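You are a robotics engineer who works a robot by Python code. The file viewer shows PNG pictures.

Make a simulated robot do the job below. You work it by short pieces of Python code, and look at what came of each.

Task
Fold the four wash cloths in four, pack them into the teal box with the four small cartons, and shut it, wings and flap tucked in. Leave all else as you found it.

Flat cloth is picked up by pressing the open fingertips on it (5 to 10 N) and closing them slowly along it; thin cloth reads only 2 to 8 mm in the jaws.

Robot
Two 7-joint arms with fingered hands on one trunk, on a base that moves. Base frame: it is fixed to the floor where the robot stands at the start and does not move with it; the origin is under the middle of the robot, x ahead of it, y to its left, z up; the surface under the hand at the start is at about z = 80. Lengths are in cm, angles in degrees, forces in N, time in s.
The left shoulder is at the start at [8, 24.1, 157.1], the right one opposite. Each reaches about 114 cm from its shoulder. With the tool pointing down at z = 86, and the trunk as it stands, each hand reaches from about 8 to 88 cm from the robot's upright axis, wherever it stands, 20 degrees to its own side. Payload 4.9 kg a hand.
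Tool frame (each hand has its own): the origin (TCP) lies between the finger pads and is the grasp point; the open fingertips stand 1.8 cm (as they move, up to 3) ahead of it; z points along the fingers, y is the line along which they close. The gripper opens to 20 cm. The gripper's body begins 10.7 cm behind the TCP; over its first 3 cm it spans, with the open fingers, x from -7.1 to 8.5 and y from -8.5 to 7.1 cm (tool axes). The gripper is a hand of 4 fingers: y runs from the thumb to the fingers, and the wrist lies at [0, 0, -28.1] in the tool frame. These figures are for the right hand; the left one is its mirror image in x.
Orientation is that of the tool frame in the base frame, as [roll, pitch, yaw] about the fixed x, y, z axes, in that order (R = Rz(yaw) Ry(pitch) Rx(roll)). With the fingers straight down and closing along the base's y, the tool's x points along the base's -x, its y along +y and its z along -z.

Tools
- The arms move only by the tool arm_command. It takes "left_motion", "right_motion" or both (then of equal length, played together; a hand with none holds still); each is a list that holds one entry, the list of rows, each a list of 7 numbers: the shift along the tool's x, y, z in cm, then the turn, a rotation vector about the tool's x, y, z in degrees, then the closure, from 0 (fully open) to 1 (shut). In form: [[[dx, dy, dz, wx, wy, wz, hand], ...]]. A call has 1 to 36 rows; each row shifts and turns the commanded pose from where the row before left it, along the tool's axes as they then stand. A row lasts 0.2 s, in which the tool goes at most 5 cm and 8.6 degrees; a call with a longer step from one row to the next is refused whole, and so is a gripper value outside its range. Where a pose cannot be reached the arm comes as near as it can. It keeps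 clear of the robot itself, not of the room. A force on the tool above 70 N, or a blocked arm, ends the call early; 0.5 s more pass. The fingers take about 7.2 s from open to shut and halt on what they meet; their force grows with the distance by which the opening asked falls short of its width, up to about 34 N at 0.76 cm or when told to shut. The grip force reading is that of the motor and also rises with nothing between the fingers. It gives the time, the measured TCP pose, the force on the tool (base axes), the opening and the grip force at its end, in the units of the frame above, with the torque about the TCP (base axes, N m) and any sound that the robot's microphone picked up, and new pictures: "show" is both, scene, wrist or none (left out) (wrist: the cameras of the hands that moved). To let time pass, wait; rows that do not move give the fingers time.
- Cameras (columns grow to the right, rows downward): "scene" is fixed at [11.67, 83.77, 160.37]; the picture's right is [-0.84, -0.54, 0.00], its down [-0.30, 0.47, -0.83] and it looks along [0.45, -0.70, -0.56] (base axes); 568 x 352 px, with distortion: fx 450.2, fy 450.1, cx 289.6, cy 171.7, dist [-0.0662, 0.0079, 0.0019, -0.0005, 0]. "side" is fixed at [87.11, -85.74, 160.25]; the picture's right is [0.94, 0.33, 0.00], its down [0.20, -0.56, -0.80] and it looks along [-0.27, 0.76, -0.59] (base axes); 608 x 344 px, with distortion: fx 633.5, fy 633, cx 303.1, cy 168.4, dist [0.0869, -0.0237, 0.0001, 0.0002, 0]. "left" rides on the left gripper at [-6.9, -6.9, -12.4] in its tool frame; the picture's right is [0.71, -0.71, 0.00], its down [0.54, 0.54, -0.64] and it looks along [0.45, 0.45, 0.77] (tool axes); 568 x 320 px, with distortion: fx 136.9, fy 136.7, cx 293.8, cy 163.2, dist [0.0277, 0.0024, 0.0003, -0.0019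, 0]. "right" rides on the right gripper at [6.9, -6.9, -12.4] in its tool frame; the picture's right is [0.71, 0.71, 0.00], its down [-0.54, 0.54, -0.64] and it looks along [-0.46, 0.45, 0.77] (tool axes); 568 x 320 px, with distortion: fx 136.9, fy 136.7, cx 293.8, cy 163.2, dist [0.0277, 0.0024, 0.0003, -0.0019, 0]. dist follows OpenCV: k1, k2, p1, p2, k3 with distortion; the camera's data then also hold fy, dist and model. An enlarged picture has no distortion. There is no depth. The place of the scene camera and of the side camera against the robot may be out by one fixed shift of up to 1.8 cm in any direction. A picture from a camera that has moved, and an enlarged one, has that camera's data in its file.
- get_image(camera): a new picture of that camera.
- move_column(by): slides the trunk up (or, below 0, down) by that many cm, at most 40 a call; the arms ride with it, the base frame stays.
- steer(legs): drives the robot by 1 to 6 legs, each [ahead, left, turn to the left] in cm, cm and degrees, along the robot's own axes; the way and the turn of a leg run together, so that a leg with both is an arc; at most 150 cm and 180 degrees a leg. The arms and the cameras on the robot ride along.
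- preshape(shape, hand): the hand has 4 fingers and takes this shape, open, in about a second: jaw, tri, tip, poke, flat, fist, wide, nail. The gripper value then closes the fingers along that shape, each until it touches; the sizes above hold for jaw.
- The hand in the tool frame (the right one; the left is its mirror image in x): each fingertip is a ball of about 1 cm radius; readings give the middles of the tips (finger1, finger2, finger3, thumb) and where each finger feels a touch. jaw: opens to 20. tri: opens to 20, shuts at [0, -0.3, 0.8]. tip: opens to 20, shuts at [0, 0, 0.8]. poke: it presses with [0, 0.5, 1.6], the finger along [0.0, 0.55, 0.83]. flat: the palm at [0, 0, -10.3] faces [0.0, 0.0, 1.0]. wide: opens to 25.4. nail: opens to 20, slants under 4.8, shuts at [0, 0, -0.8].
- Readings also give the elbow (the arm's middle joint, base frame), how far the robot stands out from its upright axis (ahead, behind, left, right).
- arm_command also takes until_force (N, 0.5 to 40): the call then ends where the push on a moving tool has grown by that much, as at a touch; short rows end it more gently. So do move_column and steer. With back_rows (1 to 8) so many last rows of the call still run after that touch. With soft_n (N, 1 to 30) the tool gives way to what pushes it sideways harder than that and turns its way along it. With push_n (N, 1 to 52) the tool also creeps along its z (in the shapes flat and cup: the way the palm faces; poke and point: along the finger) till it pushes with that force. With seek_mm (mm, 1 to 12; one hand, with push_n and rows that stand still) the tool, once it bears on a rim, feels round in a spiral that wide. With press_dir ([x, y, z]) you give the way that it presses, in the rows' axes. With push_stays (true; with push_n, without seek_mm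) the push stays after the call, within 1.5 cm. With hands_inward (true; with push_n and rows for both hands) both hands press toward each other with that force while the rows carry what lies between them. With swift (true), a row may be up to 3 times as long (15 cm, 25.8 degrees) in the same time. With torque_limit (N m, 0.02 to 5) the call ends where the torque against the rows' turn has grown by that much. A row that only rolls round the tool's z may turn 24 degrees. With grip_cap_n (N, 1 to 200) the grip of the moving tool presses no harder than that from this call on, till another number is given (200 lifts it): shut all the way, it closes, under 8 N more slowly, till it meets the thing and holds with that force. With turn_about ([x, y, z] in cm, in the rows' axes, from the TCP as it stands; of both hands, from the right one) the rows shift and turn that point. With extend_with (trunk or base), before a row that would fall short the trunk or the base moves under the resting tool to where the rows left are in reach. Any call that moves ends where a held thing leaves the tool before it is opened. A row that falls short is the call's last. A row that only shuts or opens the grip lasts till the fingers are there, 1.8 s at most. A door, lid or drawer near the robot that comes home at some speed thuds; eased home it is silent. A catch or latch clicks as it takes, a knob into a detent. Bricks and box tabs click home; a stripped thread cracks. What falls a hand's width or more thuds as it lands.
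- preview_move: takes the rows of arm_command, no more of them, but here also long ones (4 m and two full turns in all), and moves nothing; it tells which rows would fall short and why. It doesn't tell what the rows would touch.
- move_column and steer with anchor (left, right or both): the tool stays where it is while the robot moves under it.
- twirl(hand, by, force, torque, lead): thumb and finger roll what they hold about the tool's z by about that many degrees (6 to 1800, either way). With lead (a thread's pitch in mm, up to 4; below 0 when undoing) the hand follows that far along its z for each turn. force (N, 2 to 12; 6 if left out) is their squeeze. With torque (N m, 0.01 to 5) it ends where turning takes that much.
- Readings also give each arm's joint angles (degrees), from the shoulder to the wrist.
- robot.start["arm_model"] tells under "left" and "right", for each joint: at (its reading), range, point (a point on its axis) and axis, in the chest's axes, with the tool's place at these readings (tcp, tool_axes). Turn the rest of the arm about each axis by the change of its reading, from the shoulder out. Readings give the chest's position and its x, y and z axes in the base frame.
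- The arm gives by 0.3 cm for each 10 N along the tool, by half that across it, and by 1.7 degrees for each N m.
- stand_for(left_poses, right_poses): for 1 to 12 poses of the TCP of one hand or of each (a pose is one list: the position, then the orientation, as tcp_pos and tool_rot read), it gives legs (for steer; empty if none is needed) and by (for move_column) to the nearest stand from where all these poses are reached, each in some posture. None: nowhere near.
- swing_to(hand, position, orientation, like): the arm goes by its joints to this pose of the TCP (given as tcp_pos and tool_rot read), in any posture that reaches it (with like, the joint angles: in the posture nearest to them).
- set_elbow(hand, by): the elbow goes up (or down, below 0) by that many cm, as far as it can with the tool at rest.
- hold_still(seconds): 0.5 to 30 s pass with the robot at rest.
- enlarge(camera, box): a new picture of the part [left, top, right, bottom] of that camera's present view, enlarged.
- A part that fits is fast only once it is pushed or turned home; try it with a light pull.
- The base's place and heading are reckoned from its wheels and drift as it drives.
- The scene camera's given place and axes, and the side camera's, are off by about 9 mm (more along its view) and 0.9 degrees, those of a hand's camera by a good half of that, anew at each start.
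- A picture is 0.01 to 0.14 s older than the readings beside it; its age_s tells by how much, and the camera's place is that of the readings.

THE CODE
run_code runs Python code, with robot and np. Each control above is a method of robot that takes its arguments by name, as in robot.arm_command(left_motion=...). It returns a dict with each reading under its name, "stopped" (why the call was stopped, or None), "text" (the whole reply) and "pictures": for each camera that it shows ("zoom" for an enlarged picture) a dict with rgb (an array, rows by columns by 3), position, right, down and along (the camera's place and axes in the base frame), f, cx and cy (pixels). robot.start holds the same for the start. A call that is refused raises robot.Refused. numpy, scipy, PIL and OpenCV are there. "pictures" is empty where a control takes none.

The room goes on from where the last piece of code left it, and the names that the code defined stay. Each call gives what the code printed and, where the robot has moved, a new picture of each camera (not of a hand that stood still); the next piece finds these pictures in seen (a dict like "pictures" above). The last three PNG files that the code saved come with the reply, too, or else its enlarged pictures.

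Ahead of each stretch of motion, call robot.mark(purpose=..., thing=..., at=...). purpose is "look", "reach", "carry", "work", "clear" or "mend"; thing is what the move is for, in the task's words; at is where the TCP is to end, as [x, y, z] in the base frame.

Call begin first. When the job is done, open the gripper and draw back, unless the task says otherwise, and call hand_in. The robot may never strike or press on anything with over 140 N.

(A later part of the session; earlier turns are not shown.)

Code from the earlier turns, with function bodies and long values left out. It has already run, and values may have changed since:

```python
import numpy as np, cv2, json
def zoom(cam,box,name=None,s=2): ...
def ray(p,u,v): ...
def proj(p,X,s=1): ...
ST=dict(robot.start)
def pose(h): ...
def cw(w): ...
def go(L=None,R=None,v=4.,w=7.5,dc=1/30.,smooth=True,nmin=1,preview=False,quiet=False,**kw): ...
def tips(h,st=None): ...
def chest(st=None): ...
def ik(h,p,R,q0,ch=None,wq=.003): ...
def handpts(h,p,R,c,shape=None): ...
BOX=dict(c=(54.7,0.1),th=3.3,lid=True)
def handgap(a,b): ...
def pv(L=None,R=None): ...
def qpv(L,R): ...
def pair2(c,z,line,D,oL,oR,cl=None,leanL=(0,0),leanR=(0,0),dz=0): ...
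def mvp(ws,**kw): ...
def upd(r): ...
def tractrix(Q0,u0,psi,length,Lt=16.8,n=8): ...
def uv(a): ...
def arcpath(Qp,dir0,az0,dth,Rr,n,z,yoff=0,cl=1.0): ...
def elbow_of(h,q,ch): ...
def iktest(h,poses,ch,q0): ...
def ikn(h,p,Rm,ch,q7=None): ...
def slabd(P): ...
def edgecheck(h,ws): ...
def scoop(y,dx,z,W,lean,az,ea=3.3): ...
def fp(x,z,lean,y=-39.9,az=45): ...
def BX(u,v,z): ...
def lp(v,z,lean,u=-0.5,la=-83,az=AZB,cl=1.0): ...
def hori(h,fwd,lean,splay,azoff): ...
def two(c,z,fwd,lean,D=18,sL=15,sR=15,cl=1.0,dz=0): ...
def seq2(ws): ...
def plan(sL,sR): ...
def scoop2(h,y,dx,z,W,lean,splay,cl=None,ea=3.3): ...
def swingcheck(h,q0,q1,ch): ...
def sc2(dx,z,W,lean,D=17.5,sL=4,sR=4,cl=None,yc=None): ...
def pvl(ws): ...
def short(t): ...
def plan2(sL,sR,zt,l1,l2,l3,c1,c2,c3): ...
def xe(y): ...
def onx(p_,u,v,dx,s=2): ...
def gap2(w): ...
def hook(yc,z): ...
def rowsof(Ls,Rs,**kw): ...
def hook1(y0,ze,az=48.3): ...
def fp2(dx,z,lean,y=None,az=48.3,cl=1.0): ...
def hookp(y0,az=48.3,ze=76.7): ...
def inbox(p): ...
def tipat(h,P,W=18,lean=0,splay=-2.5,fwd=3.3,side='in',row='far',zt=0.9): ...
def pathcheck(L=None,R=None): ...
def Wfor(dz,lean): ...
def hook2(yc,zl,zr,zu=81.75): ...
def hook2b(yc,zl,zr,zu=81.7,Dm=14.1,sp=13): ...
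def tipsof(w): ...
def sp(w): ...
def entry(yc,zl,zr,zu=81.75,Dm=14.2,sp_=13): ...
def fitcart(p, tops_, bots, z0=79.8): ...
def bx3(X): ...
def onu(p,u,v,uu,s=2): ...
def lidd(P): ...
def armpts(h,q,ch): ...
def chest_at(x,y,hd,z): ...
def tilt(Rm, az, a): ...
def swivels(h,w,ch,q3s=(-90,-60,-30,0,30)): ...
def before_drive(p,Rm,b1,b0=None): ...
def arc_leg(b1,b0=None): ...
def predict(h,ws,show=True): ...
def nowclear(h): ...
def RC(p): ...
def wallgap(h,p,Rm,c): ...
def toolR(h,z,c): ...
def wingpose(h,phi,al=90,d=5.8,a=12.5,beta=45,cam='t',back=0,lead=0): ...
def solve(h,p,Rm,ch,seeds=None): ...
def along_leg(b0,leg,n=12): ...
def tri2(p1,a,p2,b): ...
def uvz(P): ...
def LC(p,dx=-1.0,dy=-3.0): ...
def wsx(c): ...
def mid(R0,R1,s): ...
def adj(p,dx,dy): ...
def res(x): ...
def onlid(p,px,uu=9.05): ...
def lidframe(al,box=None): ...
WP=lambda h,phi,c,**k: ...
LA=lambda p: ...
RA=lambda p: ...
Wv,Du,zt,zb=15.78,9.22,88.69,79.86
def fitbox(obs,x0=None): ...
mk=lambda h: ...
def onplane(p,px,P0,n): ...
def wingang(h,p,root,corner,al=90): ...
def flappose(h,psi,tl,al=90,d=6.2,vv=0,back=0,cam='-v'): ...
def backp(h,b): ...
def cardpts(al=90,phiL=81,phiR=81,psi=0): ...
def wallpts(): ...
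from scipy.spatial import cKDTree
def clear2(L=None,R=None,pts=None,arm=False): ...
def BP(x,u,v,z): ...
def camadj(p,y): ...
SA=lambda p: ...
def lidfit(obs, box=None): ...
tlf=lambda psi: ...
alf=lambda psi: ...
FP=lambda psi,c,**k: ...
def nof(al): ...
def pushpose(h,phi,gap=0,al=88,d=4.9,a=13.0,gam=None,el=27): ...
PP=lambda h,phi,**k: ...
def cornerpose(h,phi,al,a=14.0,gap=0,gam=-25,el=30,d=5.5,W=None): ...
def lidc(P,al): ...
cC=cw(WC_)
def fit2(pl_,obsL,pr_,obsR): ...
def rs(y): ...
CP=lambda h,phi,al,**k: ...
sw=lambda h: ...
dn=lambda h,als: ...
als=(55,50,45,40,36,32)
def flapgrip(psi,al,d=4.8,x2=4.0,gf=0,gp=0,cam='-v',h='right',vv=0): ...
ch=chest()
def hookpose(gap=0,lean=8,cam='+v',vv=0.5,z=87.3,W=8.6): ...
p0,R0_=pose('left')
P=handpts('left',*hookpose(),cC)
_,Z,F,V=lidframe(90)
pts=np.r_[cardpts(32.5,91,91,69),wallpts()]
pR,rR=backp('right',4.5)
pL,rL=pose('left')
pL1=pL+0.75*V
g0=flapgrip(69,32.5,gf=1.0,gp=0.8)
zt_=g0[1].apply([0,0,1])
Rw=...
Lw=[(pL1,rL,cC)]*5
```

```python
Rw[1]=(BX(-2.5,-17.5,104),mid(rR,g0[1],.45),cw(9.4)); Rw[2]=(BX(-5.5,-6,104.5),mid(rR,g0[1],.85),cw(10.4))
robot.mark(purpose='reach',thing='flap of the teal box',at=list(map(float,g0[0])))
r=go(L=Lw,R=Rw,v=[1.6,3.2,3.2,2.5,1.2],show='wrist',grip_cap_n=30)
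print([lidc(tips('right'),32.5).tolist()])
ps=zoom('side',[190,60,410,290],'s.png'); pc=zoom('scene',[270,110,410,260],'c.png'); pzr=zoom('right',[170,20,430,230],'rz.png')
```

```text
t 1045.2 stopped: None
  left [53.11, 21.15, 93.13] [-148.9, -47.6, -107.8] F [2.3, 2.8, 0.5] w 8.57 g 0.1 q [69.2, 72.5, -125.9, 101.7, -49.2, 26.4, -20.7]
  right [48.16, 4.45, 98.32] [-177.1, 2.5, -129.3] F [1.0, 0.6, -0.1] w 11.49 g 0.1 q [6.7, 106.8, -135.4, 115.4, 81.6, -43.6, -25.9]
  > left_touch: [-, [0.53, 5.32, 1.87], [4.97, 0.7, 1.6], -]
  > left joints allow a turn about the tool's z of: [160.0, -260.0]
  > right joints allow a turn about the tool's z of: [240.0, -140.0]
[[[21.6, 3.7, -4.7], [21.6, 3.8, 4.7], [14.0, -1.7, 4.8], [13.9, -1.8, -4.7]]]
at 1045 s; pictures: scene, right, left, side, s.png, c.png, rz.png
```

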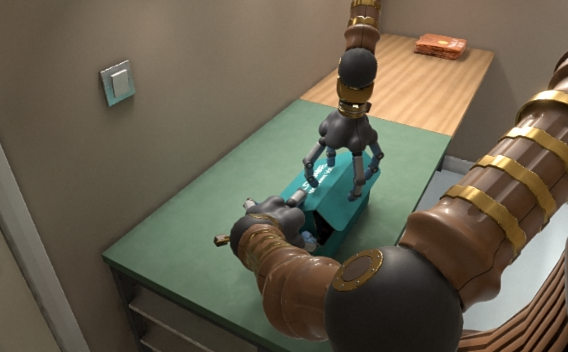

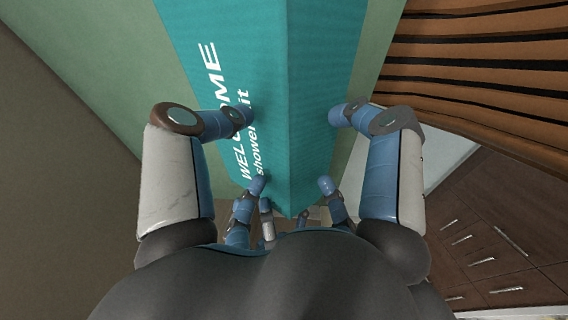

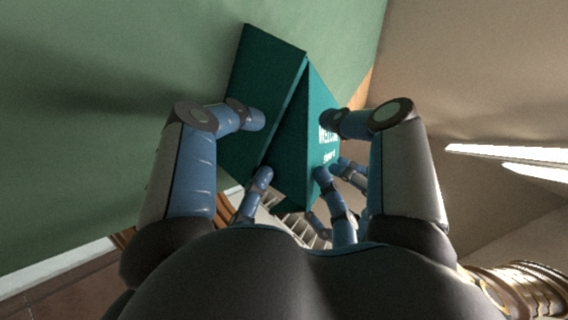

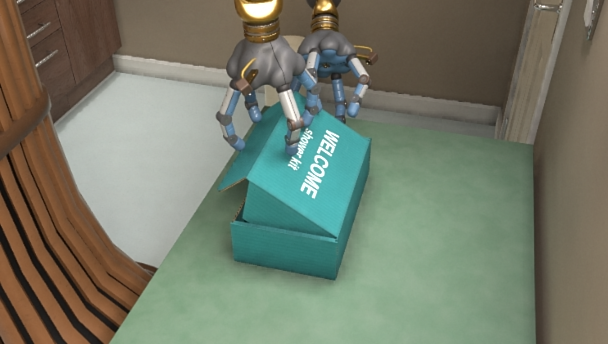

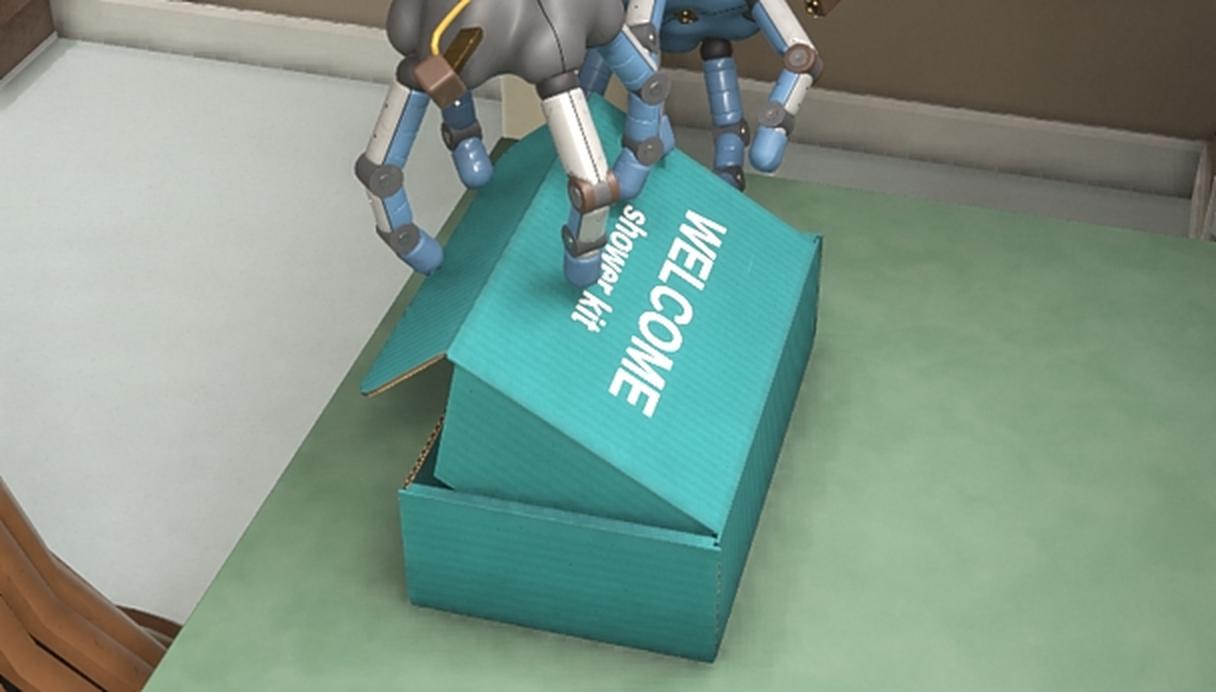

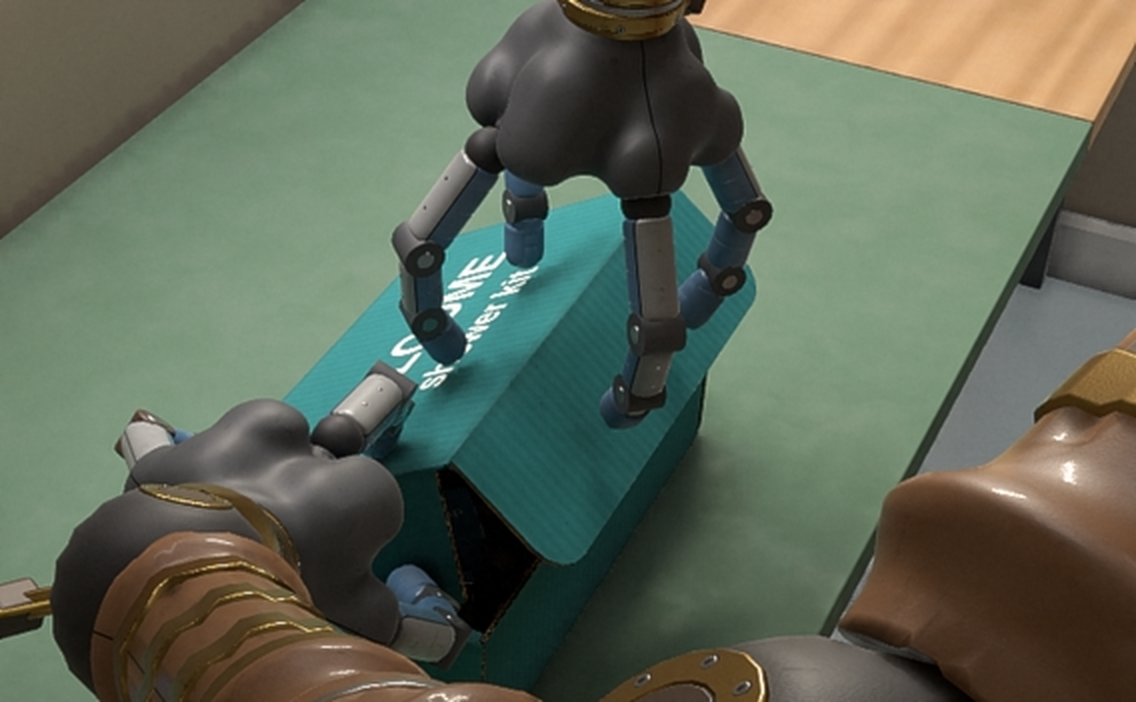

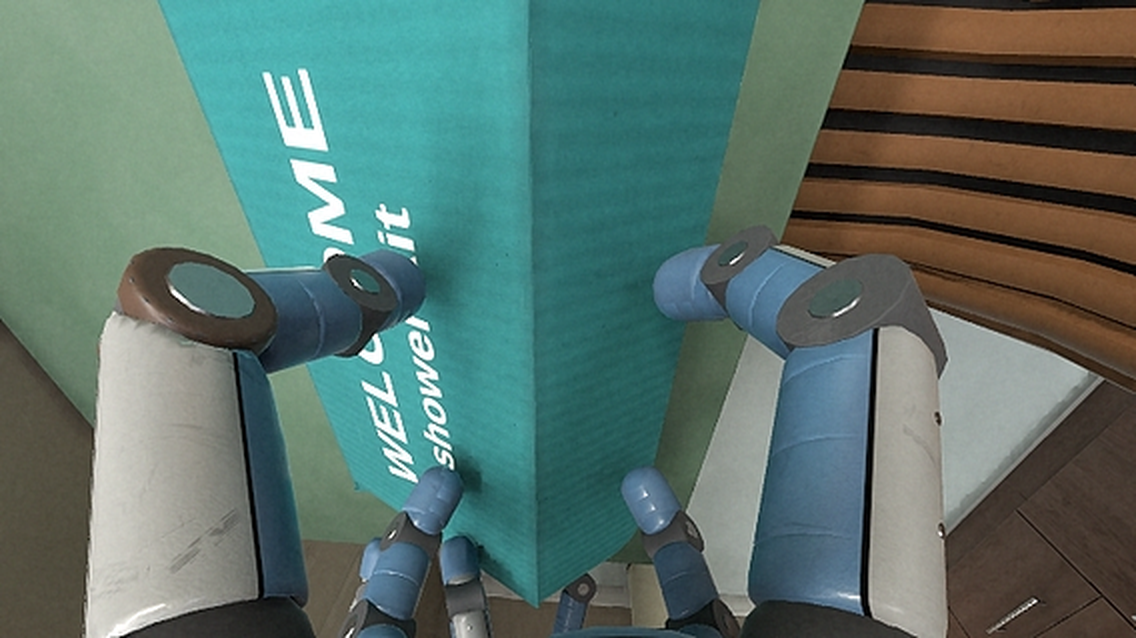

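```python
sa=SA(ps); print(np.round(proj(sa,tips('right'),2)))
xs=fitbox([(sa,(Du,-Wv,zb),(713,661)),(sa,(-Du,-Wv,zb),(411,603)),(sa,(-Du,-Wv,zt),(399,489)),(sa,(Du,-Wv,zt),(719,549)),(sa,(Du,Wv,zt),(823,236))])
b_=dict(BOX); BOX['c']=tuple(xs[:2]); BOX['th']=xs[2]
x=lidfit([(sa,('crease',-14.2),(448,355)),(sa,('crease',14.2),(592,94)),(sa,('flap',-13.0,7.4),(362,392)),(sa,('wing',-1,14.4),(435,477))]); BOX.update(b_)
H,A,N,V=lidframe(x[0]); r_=RA(pzr)
for px in ((529,20),(533,300),(538,606)): print('crease',lidc(onplane(r_,px,H-0.17*N,N),x[0]))
pL,rL=backp('left',4.5); hk=hookpose(gap=0.25,cam='b'); g1=flapgrip(70,32.3)
Lw=[(pose('left')[0],rL,cC),(pL,rL,cC),(BX(7,20,100),mid(rL,hk[1],.45),cC),(BX(14.5,9,97.5),mid(rL,hk[1],.85),cC),(hk[0]+[0,0,5]-0.9*F+0.8*V,hk[1],cC),(hk[0]-0.6*F,hk[1],cC)]
Rw=[g1]*6
o=clear2(Lw,Rw,np.r_[cardpts(32.5,91,91,69),wallpts()]); print(pv(L=Lw,R=Rw))
```

```text
[[425. 256.]
 [477. 173.]
 [622. 186.]
 [580. 271.]]
box [54.6   5.18  5.38] res [ 0.  0.  0. -1.  2.  1. -1. -0. -1.  1.]
lid,flap,wingL,wingR [30.6 70.  60.   2.5] [-0. -2. -0.  5.  2. -2. 14. 11.]
crease [[ 17.7  -0.2 -10.7]]
crease [[17.7 -0.2 -4.5]]
crease [[17.9 -0.2 13.9]]
left [0.2 0.7 1.5 2.3 3.  3.8 4.5 5.3 5.9 6.6 7.5 6.9 6.3 5.8 5.5 5.3 5.3 5.5 5.8 6.2 6.  5.5 5.1 4.6 4.2 3.7 3.  2.  1.1 0.5]
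right [0. 0. 0. 0. 0. 0. 0. 0. 0. 0. 0. 0. 0. 0. 0. 0. 0. 0. 0. 0. 0. 0. 0. 0. 0. 0. 0. 0. 0. 0.]
gap 5.1
True
at 1045 s; pictures: scene, side
```

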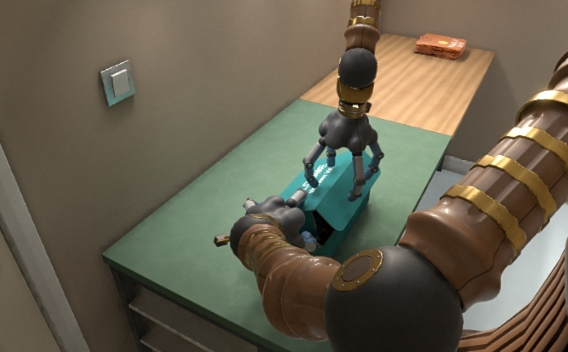

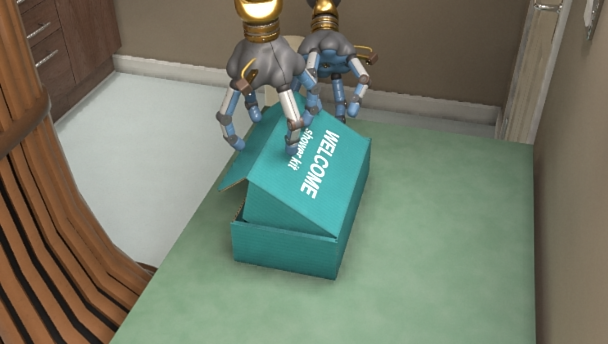

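```python
Lw[-1]=(hk[0]-0.05*F,hk[1],cC); Lw.insert(-1,(hk[0]+[0,0,1.5]-0.6*F,hk[1],cC)); Rw=[g1]*7
robot.mark(purpose='reach',thing='teal box',at=list(map(float,hk[0])))
r=go(L=Lw,R=Rw,v=[0.5,1.8,3.2,3.2,2.5,1.6,0.8],show='wrist')
print([lidc(tips('right'),32.3).tolist()],[uvz(t) for t in tips('left')])
ps=zoom('side',[190,60,410,290],'s.png'); pzl=zoom('left',[170,20,430,230],'lz.png')
```

```text
t 1050.9 stopped: None
  left [69.61, 6.74, 87.61] [174.5, -5.7, -129.2] F [2.3, 0.1, 1.5] w 8.57 g 0.0 q [5.9, 82.1, -126.0, 58.6, -70.3, 60.5, 0.5]
  right [48.25, 4.4, 97.52] [-176.3, 4.4, -130.2] F [0.7, -0.8, 1.7] w 10.13 g 0.0 q [9.8, 102.5, -131.7, 116.3, 74.8, -49.0, -22.1]
  > left_touch: [-, [0.67, 7.66, -0.6], [7.72, 0.55, -0.42], -]
  > right_touch: [[6.07, -0.65, 2.0], -, [-5.96, 0.49, 1.91], -]
  > left joints allow a turn about the tool's z of: [170.0, -180.0]
  > right joints allow a turn about the tool's z of: [240.0, -150.0]
[[[20.6, 4.1, -4.3], [20.6, 4.1, 4.2], [13.9, -1.0, 4.1], [13.9, -1.0, -4.3]]] [[18.6, 4.1, 86.3], [11.2, 4.0, 87.3], [11.2, -3.4, 87.3], [18.6, -3.3, 86.3]]
at 1051 s; pictures: scene, right, left, side, s.png, lz.png
```

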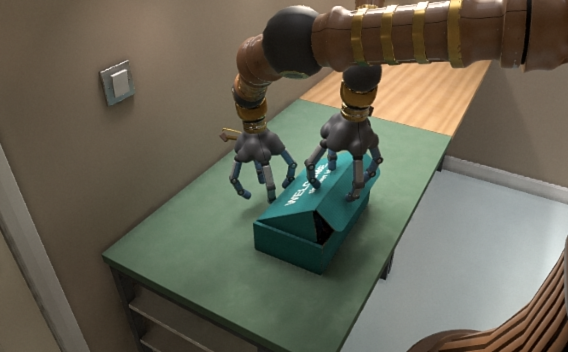

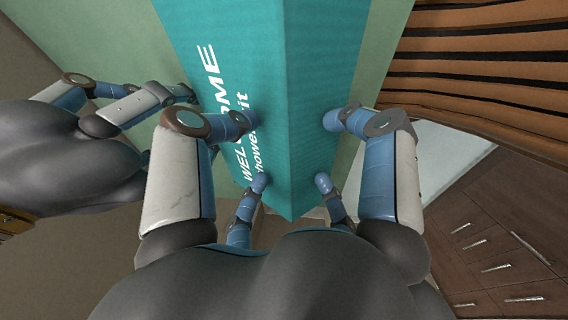

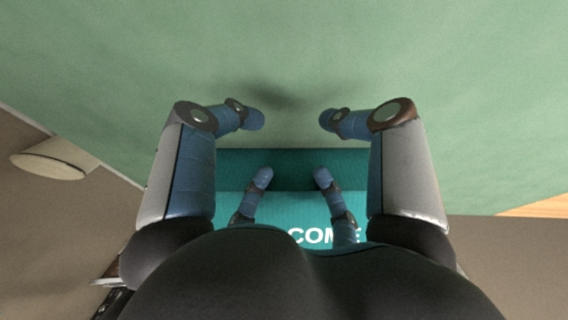

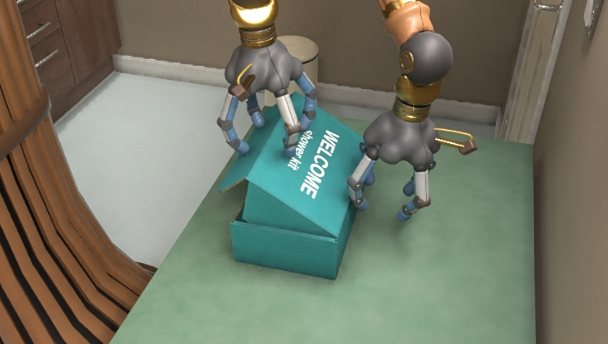

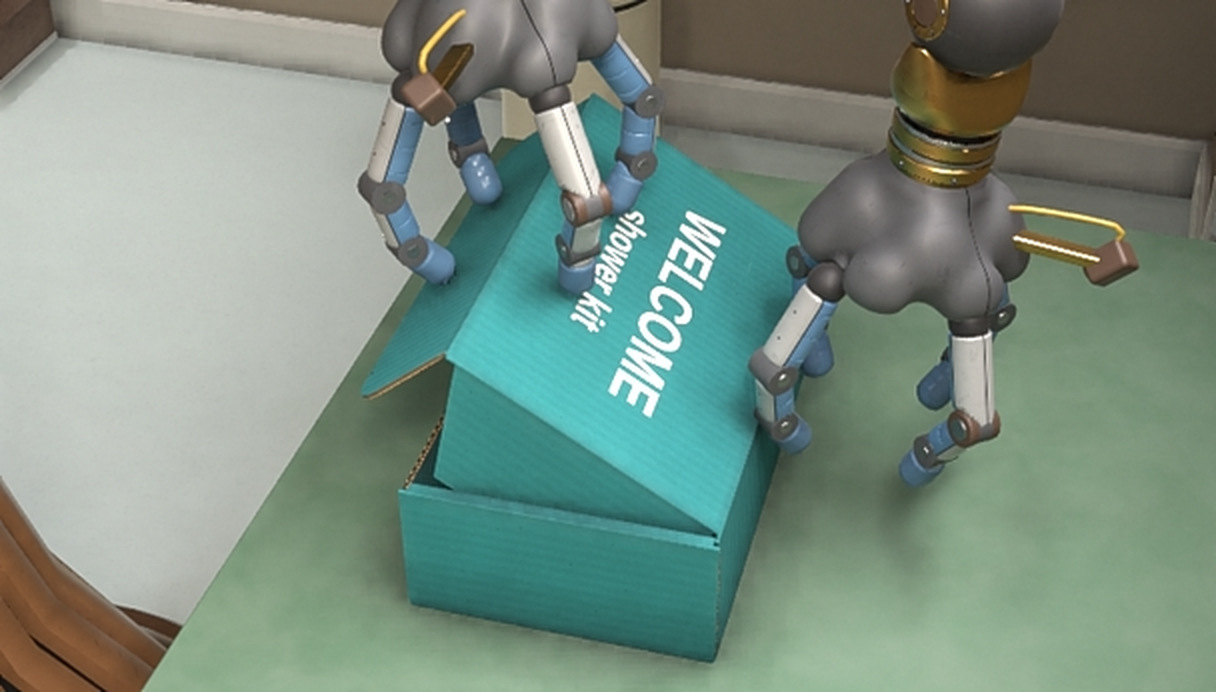

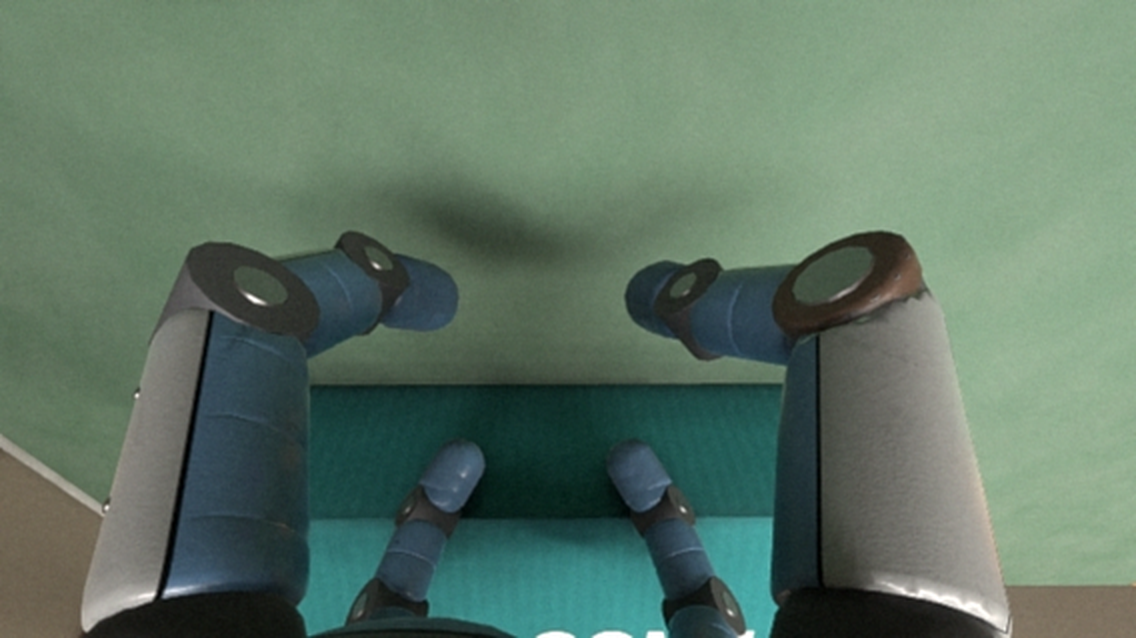

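```python
robot.mark(purpose='work',thing='flap of the teal box',at=list(map(float,flapgrip(112,20)[0])))
ws=[flapgrip(p_,32.3) for p_ in (77,84,91,98,105,112)]
r=go(R=ws,v=0.6,w=2.5,dc=0.012,show='wrist'); print(r['left_ft_force'])
print([lidc(tips('right'),32.3).tolist()])
ps=zoom('side',[200,90,380,290],'s.png'); pc=zoom('scene',[270,130,400,280],'c.png'); pzr=zoom('right',[170,20,430,230],'rz.png')
```

```text
t 1053.8 stopped: None
  right [49.24, 4.65, 96.32] [-158.3, 19.9, -125.9] F [-2.9, -0.1, 2.7] w 7.75 g 4.9 q [7.2, 93.7, -132.6, 123.3, 42.0, -72.9, 1.5]
  > left_touch: [-, [0.59, 7.7, -0.61], [7.73, 0.58, -0.62], -]
  > right_touch: [[4.37, -0.55, 1.83], [-0.56, 4.39, 1.79], [-4.39, 0.4, 1.84], [0.55, -3.9, 1.08]]
  > right joints allow a turn about the tool's z of: [290.0, -180.0]
[2.8, 0.6, 1.3]
[[[17.2, 4.5, -3.0], [17.2, 4.7, 3.3], [14.1, -1.1, 3.4], [14.0, -1.2, -3.1]]]
at 1054 s; pictures: scene, right, side, s.png, c.png, rz.png
```

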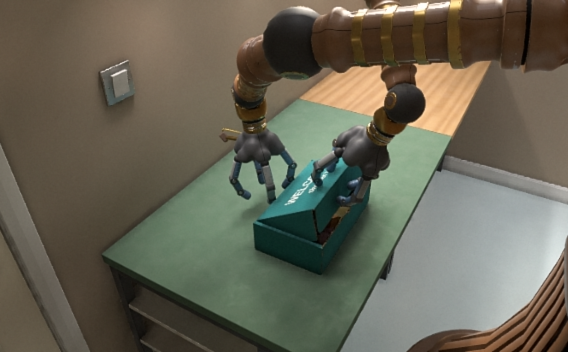

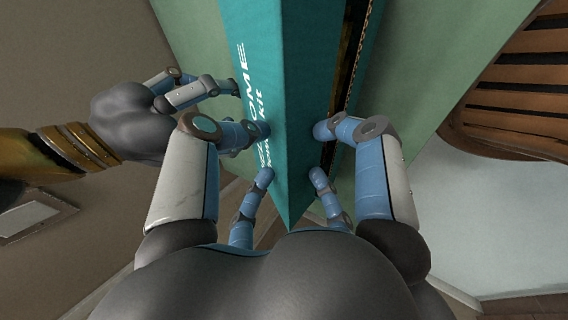

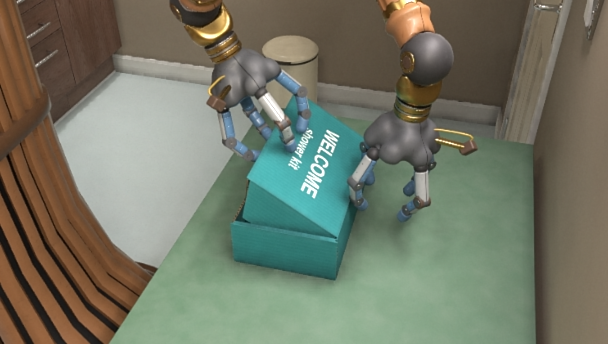

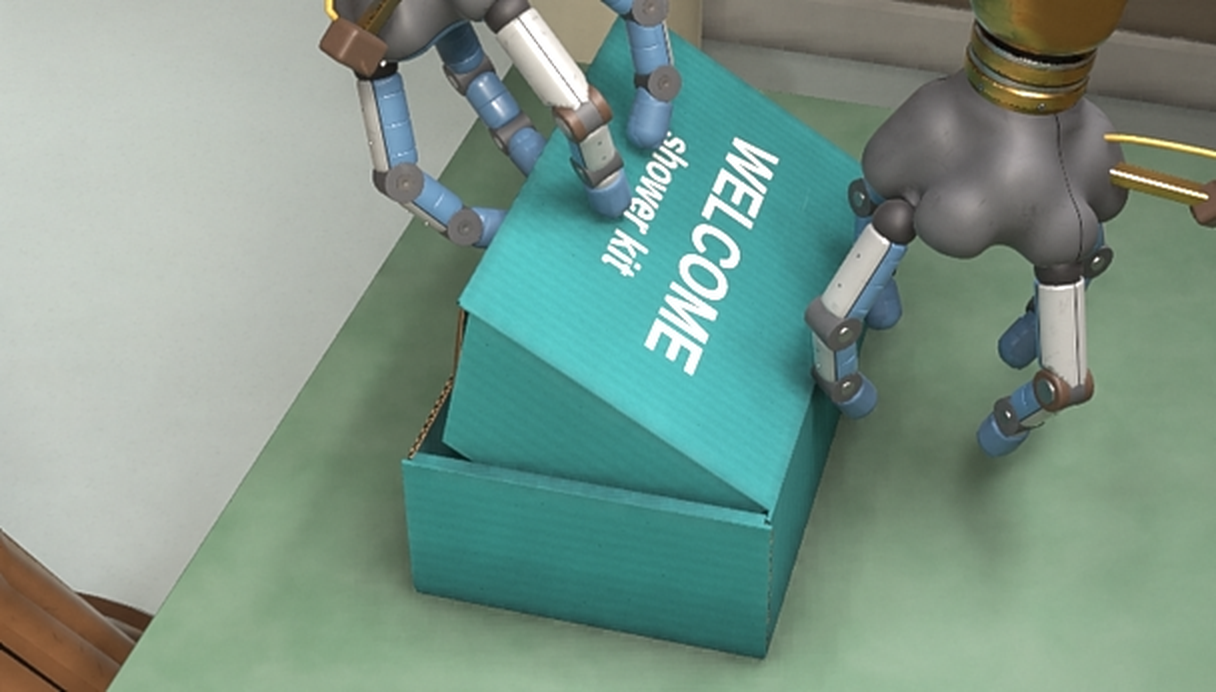

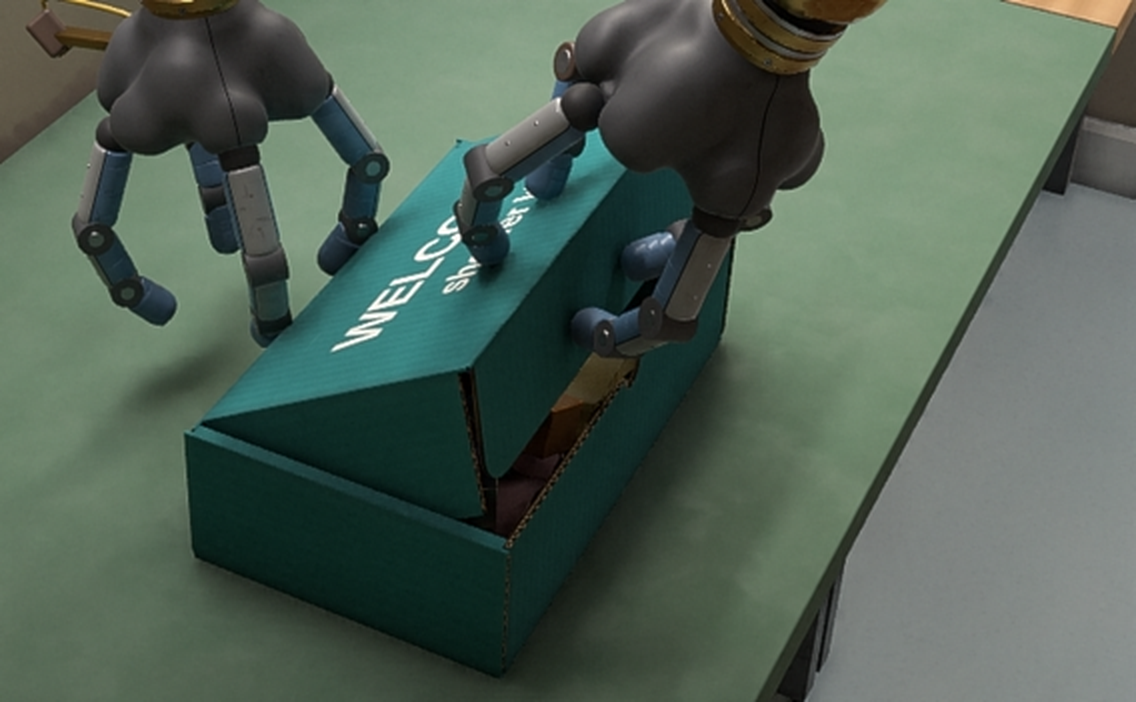

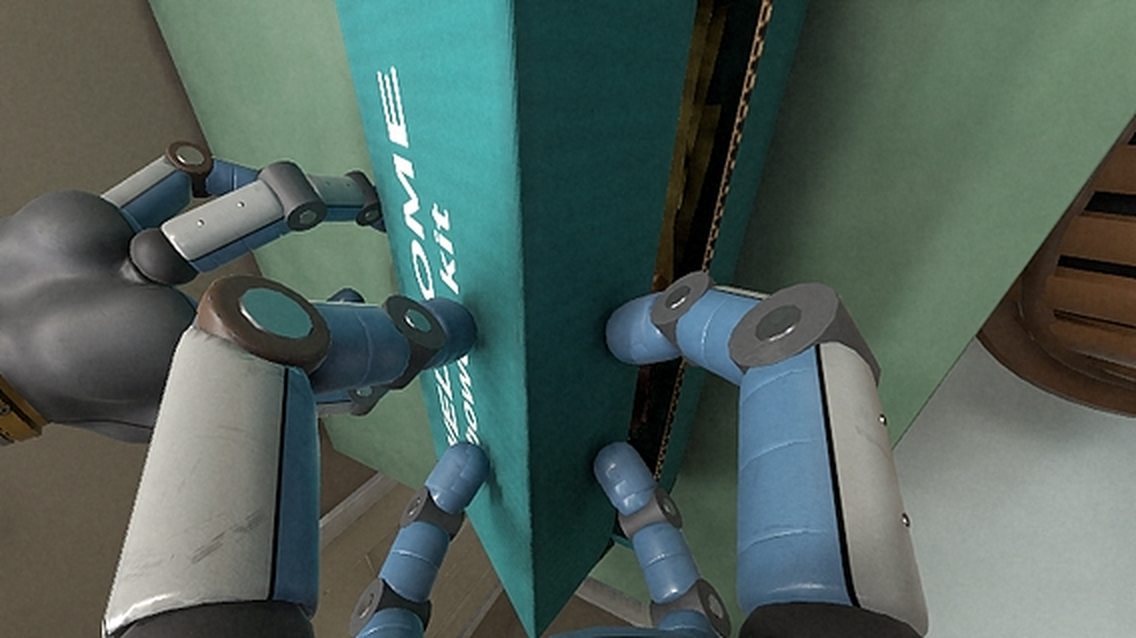

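```python
r_=RA(pzr); Uv=np.array([*uv(BOX['th']),0]); c0=np.array([*BOX['c'],0])
def uzray(px):
    o,d=ray(r_,px[0]/2,px[1]/2); return np.array([(o-c0)@Uv,o[2]]),np.array([d@Uv,d[2]])/np.hypot(d@Uv,d[2])
def circ(px,cen,R,far=False):
    o,d=uzray(px); b=(cen-o)@d; q=R*R-((cen-o)@(cen-o)-b*b); return [o+(b+s*np.sqrt(max(q,0)))*d for s in(-1,1)]
Hh=np.array([9.0,88.8])
for px in ((514,20),(524,330),(532,600)): print('crease',np.round(circ(px,Hh,17.95)[0],2))
cr=circ((524,330),Hh,17.95)[0]+[0.1,-0.15]; al=np.degrees(np.arctan2(cr[1]-88.8,9-cr[0])); print('alpha',al)
for px in ((696,10),(664,220),(633,420)):
    t=circ(px,cr,8.0)[1]; print('tip',np.round(t,2),'radius',round(np.linalg.norm(t-Hh),2),'psi',round(np.degrees(np.arctan2(cr[1]-t[1],cr[0]-t[0]))+al,1))
for px in ((760,10),(707,255),(657,470),(772,10),(716,255)):
    o,d=uzray(px); print('wall',np.round(o+d*(88.7-o[1])/d[1],2))
for px in ((336,10),(372,170)):
    o,d=uzray(px); print('hinge',np.round(o+d*(88.95-o[1])/d[1],2))
```

```text
crease [-6.07 98.55]
crease [-6.09 98.52]
crease [-6.1 98.5]
alpha 32.56500034129435
tip [-7.04 90.44] radius 16.12 psi 115.0
tip [-7.15 90.46] radius 16.23 psi 114.3
tip [-7.29 90.48] radius 16.38 psi 113.2
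wall [-8.47 88.7 ]
wall [-8.64 88.7 ]
wall [-8.73 88.7 ]
wall [-8.81 88.7 ]
wall [-8.97 88.7 ]
hinge [ 9.02 88.95]
hinge [ 8.95 88.95]
at 1054 s; pictures: none, as the robot has not moved
```

```python
ws=[flapgrip(111.5,a_) for a_ in (29,26,23,19.8)]
r=go(R=ws,v=0.6,w=2.5,dc=0.012,show='wrist'); print(r['left_ft_force'])
ps=zoom('side',[200,90,380,290],'s.png'); pc=zoom('scene',[270,130,400,280],'c.png'); pzr=zoom('right',[170,20,430,230],'rz.png')
```

```text
t 1055.8 stopped: None
  right [47.88, 4.45, 92.94] [-147.9, 28.0, -121.6] F [-4.7, -1.1, 5.0] w 7.75 g 3.0 q [6.2, 81.3, -135.5, 122.0, 24.5, -90.0, 5.8]
  > left_touch: [-, [0.59, 7.75, -0.61], [7.73, 0.55, -0.53], -]
  > right_touch: [[4.4, -0.42, 1.82], [-0.55, 4.4, 1.83], [-4.46, 0.33, 1.88], [0.61, -4.15, 1.1]]
  > right joints allow a turn about the tool's z of: [250.0, -190.0]
[3.2, 1.1, 1.8]
at 1056 s; pictures: scene, right, side, s.png, c.png, rz.png
```

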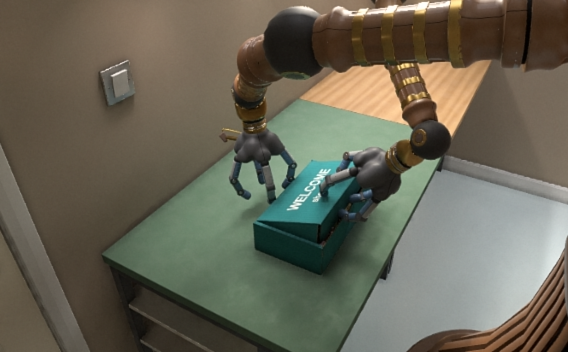

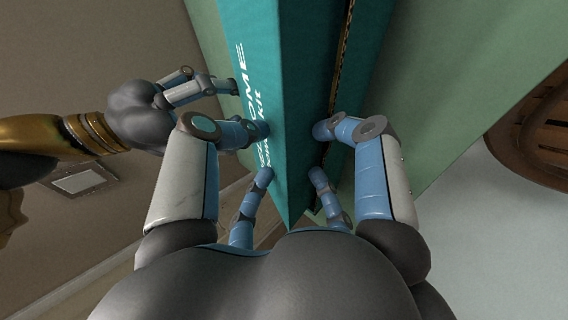

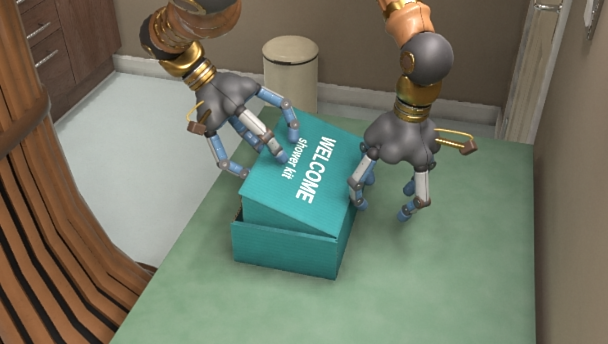

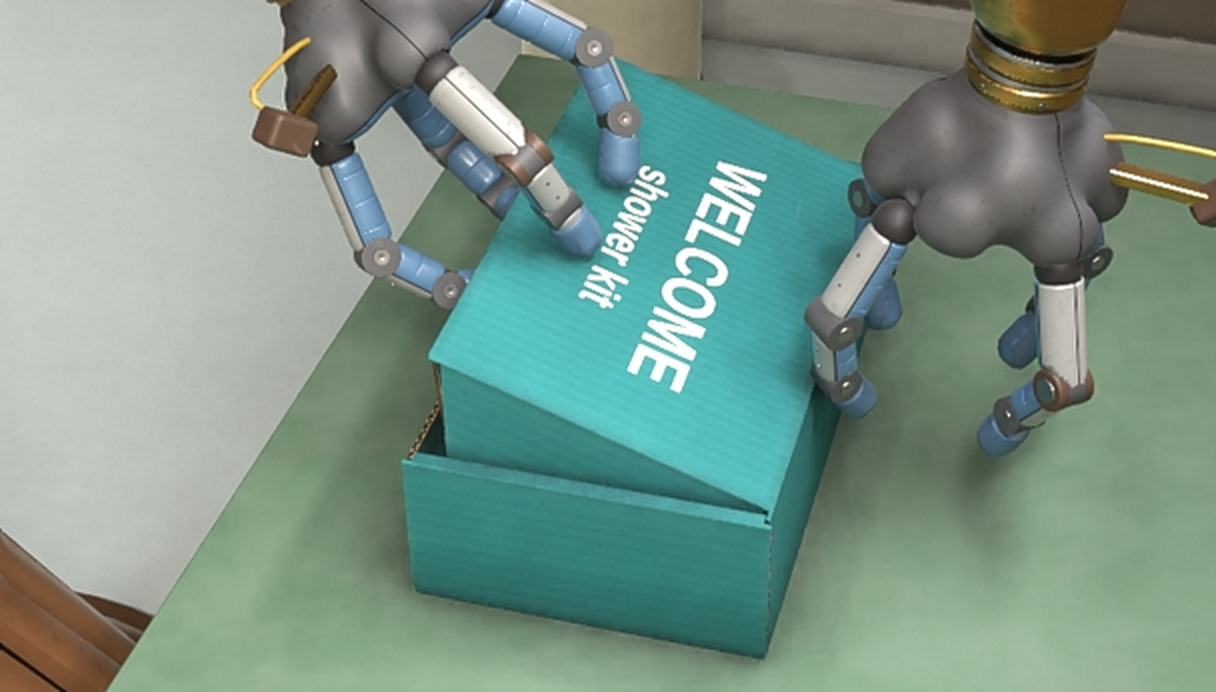

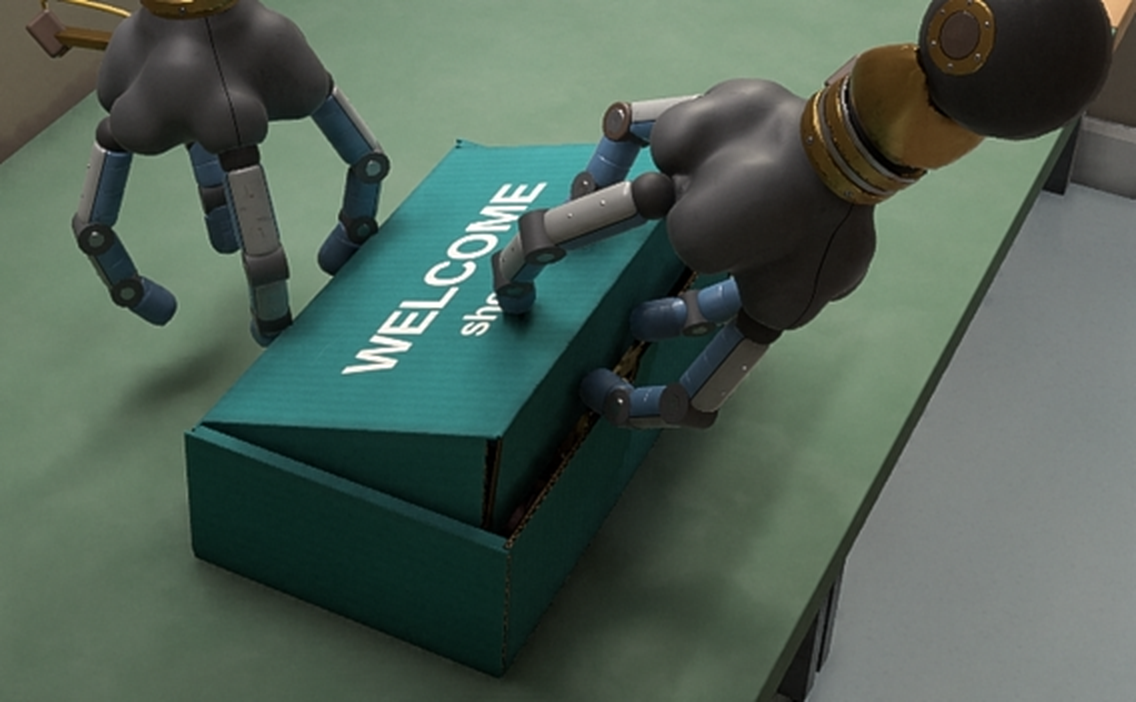

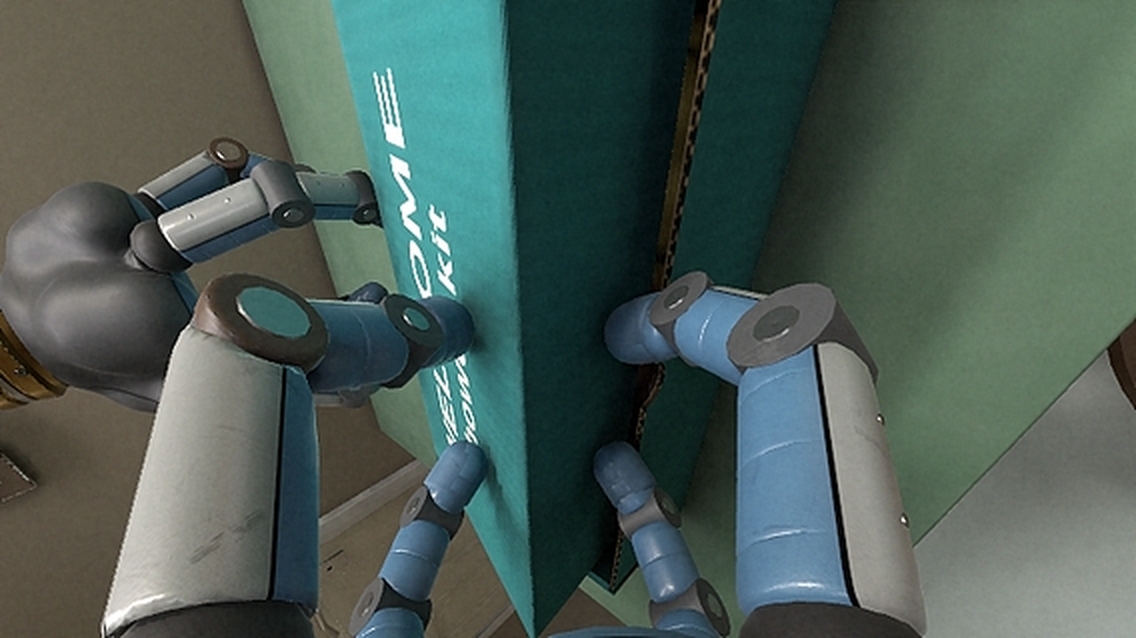

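```python
def presspose(al,tl,W,a=14.0):
    H,A,N,V=lidframe(al); _,Z,F,_=lidframe(90); t=np.radians(tl); s=np.cos(t)*F-np.sin(t)*Z; z=-(np.cos(t)*Z+np.sin(t)*F); L=2**.5*(1+W/2)
    return H+a*A-1.17*N+L/2*s-0.8*z,toolR('right',z,-V),cw(W)
ws=[presspose(18.6,34,8.3),presspose(16.5,25,8.6),presspose(12,16,8.6),presspose(8,9,8.6),presspose(4,4,8.6)]
print([round(float((cKDTree(wallpts()).query((P:=handpts('right',*w))[:,:3])[0]-P[:,3]).min()),1) for w in ws],[gap2([(*pose('left'),cC),w]) for w in ws],pv(R=ws))
robot.mark(purpose='work',thing='lid of the teal box',at=list(map(float,presspose(0,2,8.6)[0])))
r=go(R=ws,v=0.6,w=3.5,dc=0.012,show='wrist'); print(r['left_ft_force'])
ps=zoom('side',[200,90,380,290],'s.png'); pc=zoom('scene',[240,130,400,280],'c.png'); pzr=zoom('right',[170,20,430,230],'rz.png')
```

```text
[0.8, 1.7, 2.3, 2.6, 2.6] [11.0, 10.8, 10.7, 10.4, 9.8] True
t 1058.7 stopped: None
  right [46.17, 4.19, 91.51] [-177.0, 3.1, -129.9] F [1.6, -1.7, 2.4] w 8.57 g 0.0 q [15.8, 86.7, -125.7, 113.2, 65.7, -60.5, -25.9]
  > left_touch: [-, [0.62, 7.7, -0.55], [7.79, 0.72, -0.61], -]
  > right_touch: [-, -, [-5.47, 0.6, 2.03], -]
  > right joints allow a turn about the tool's z of: [260.0, -150.0]
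[1.6, 0.5, 0.9]
at 1059 s; pictures: scene, right, side, s.png, c.png, rz.png
```

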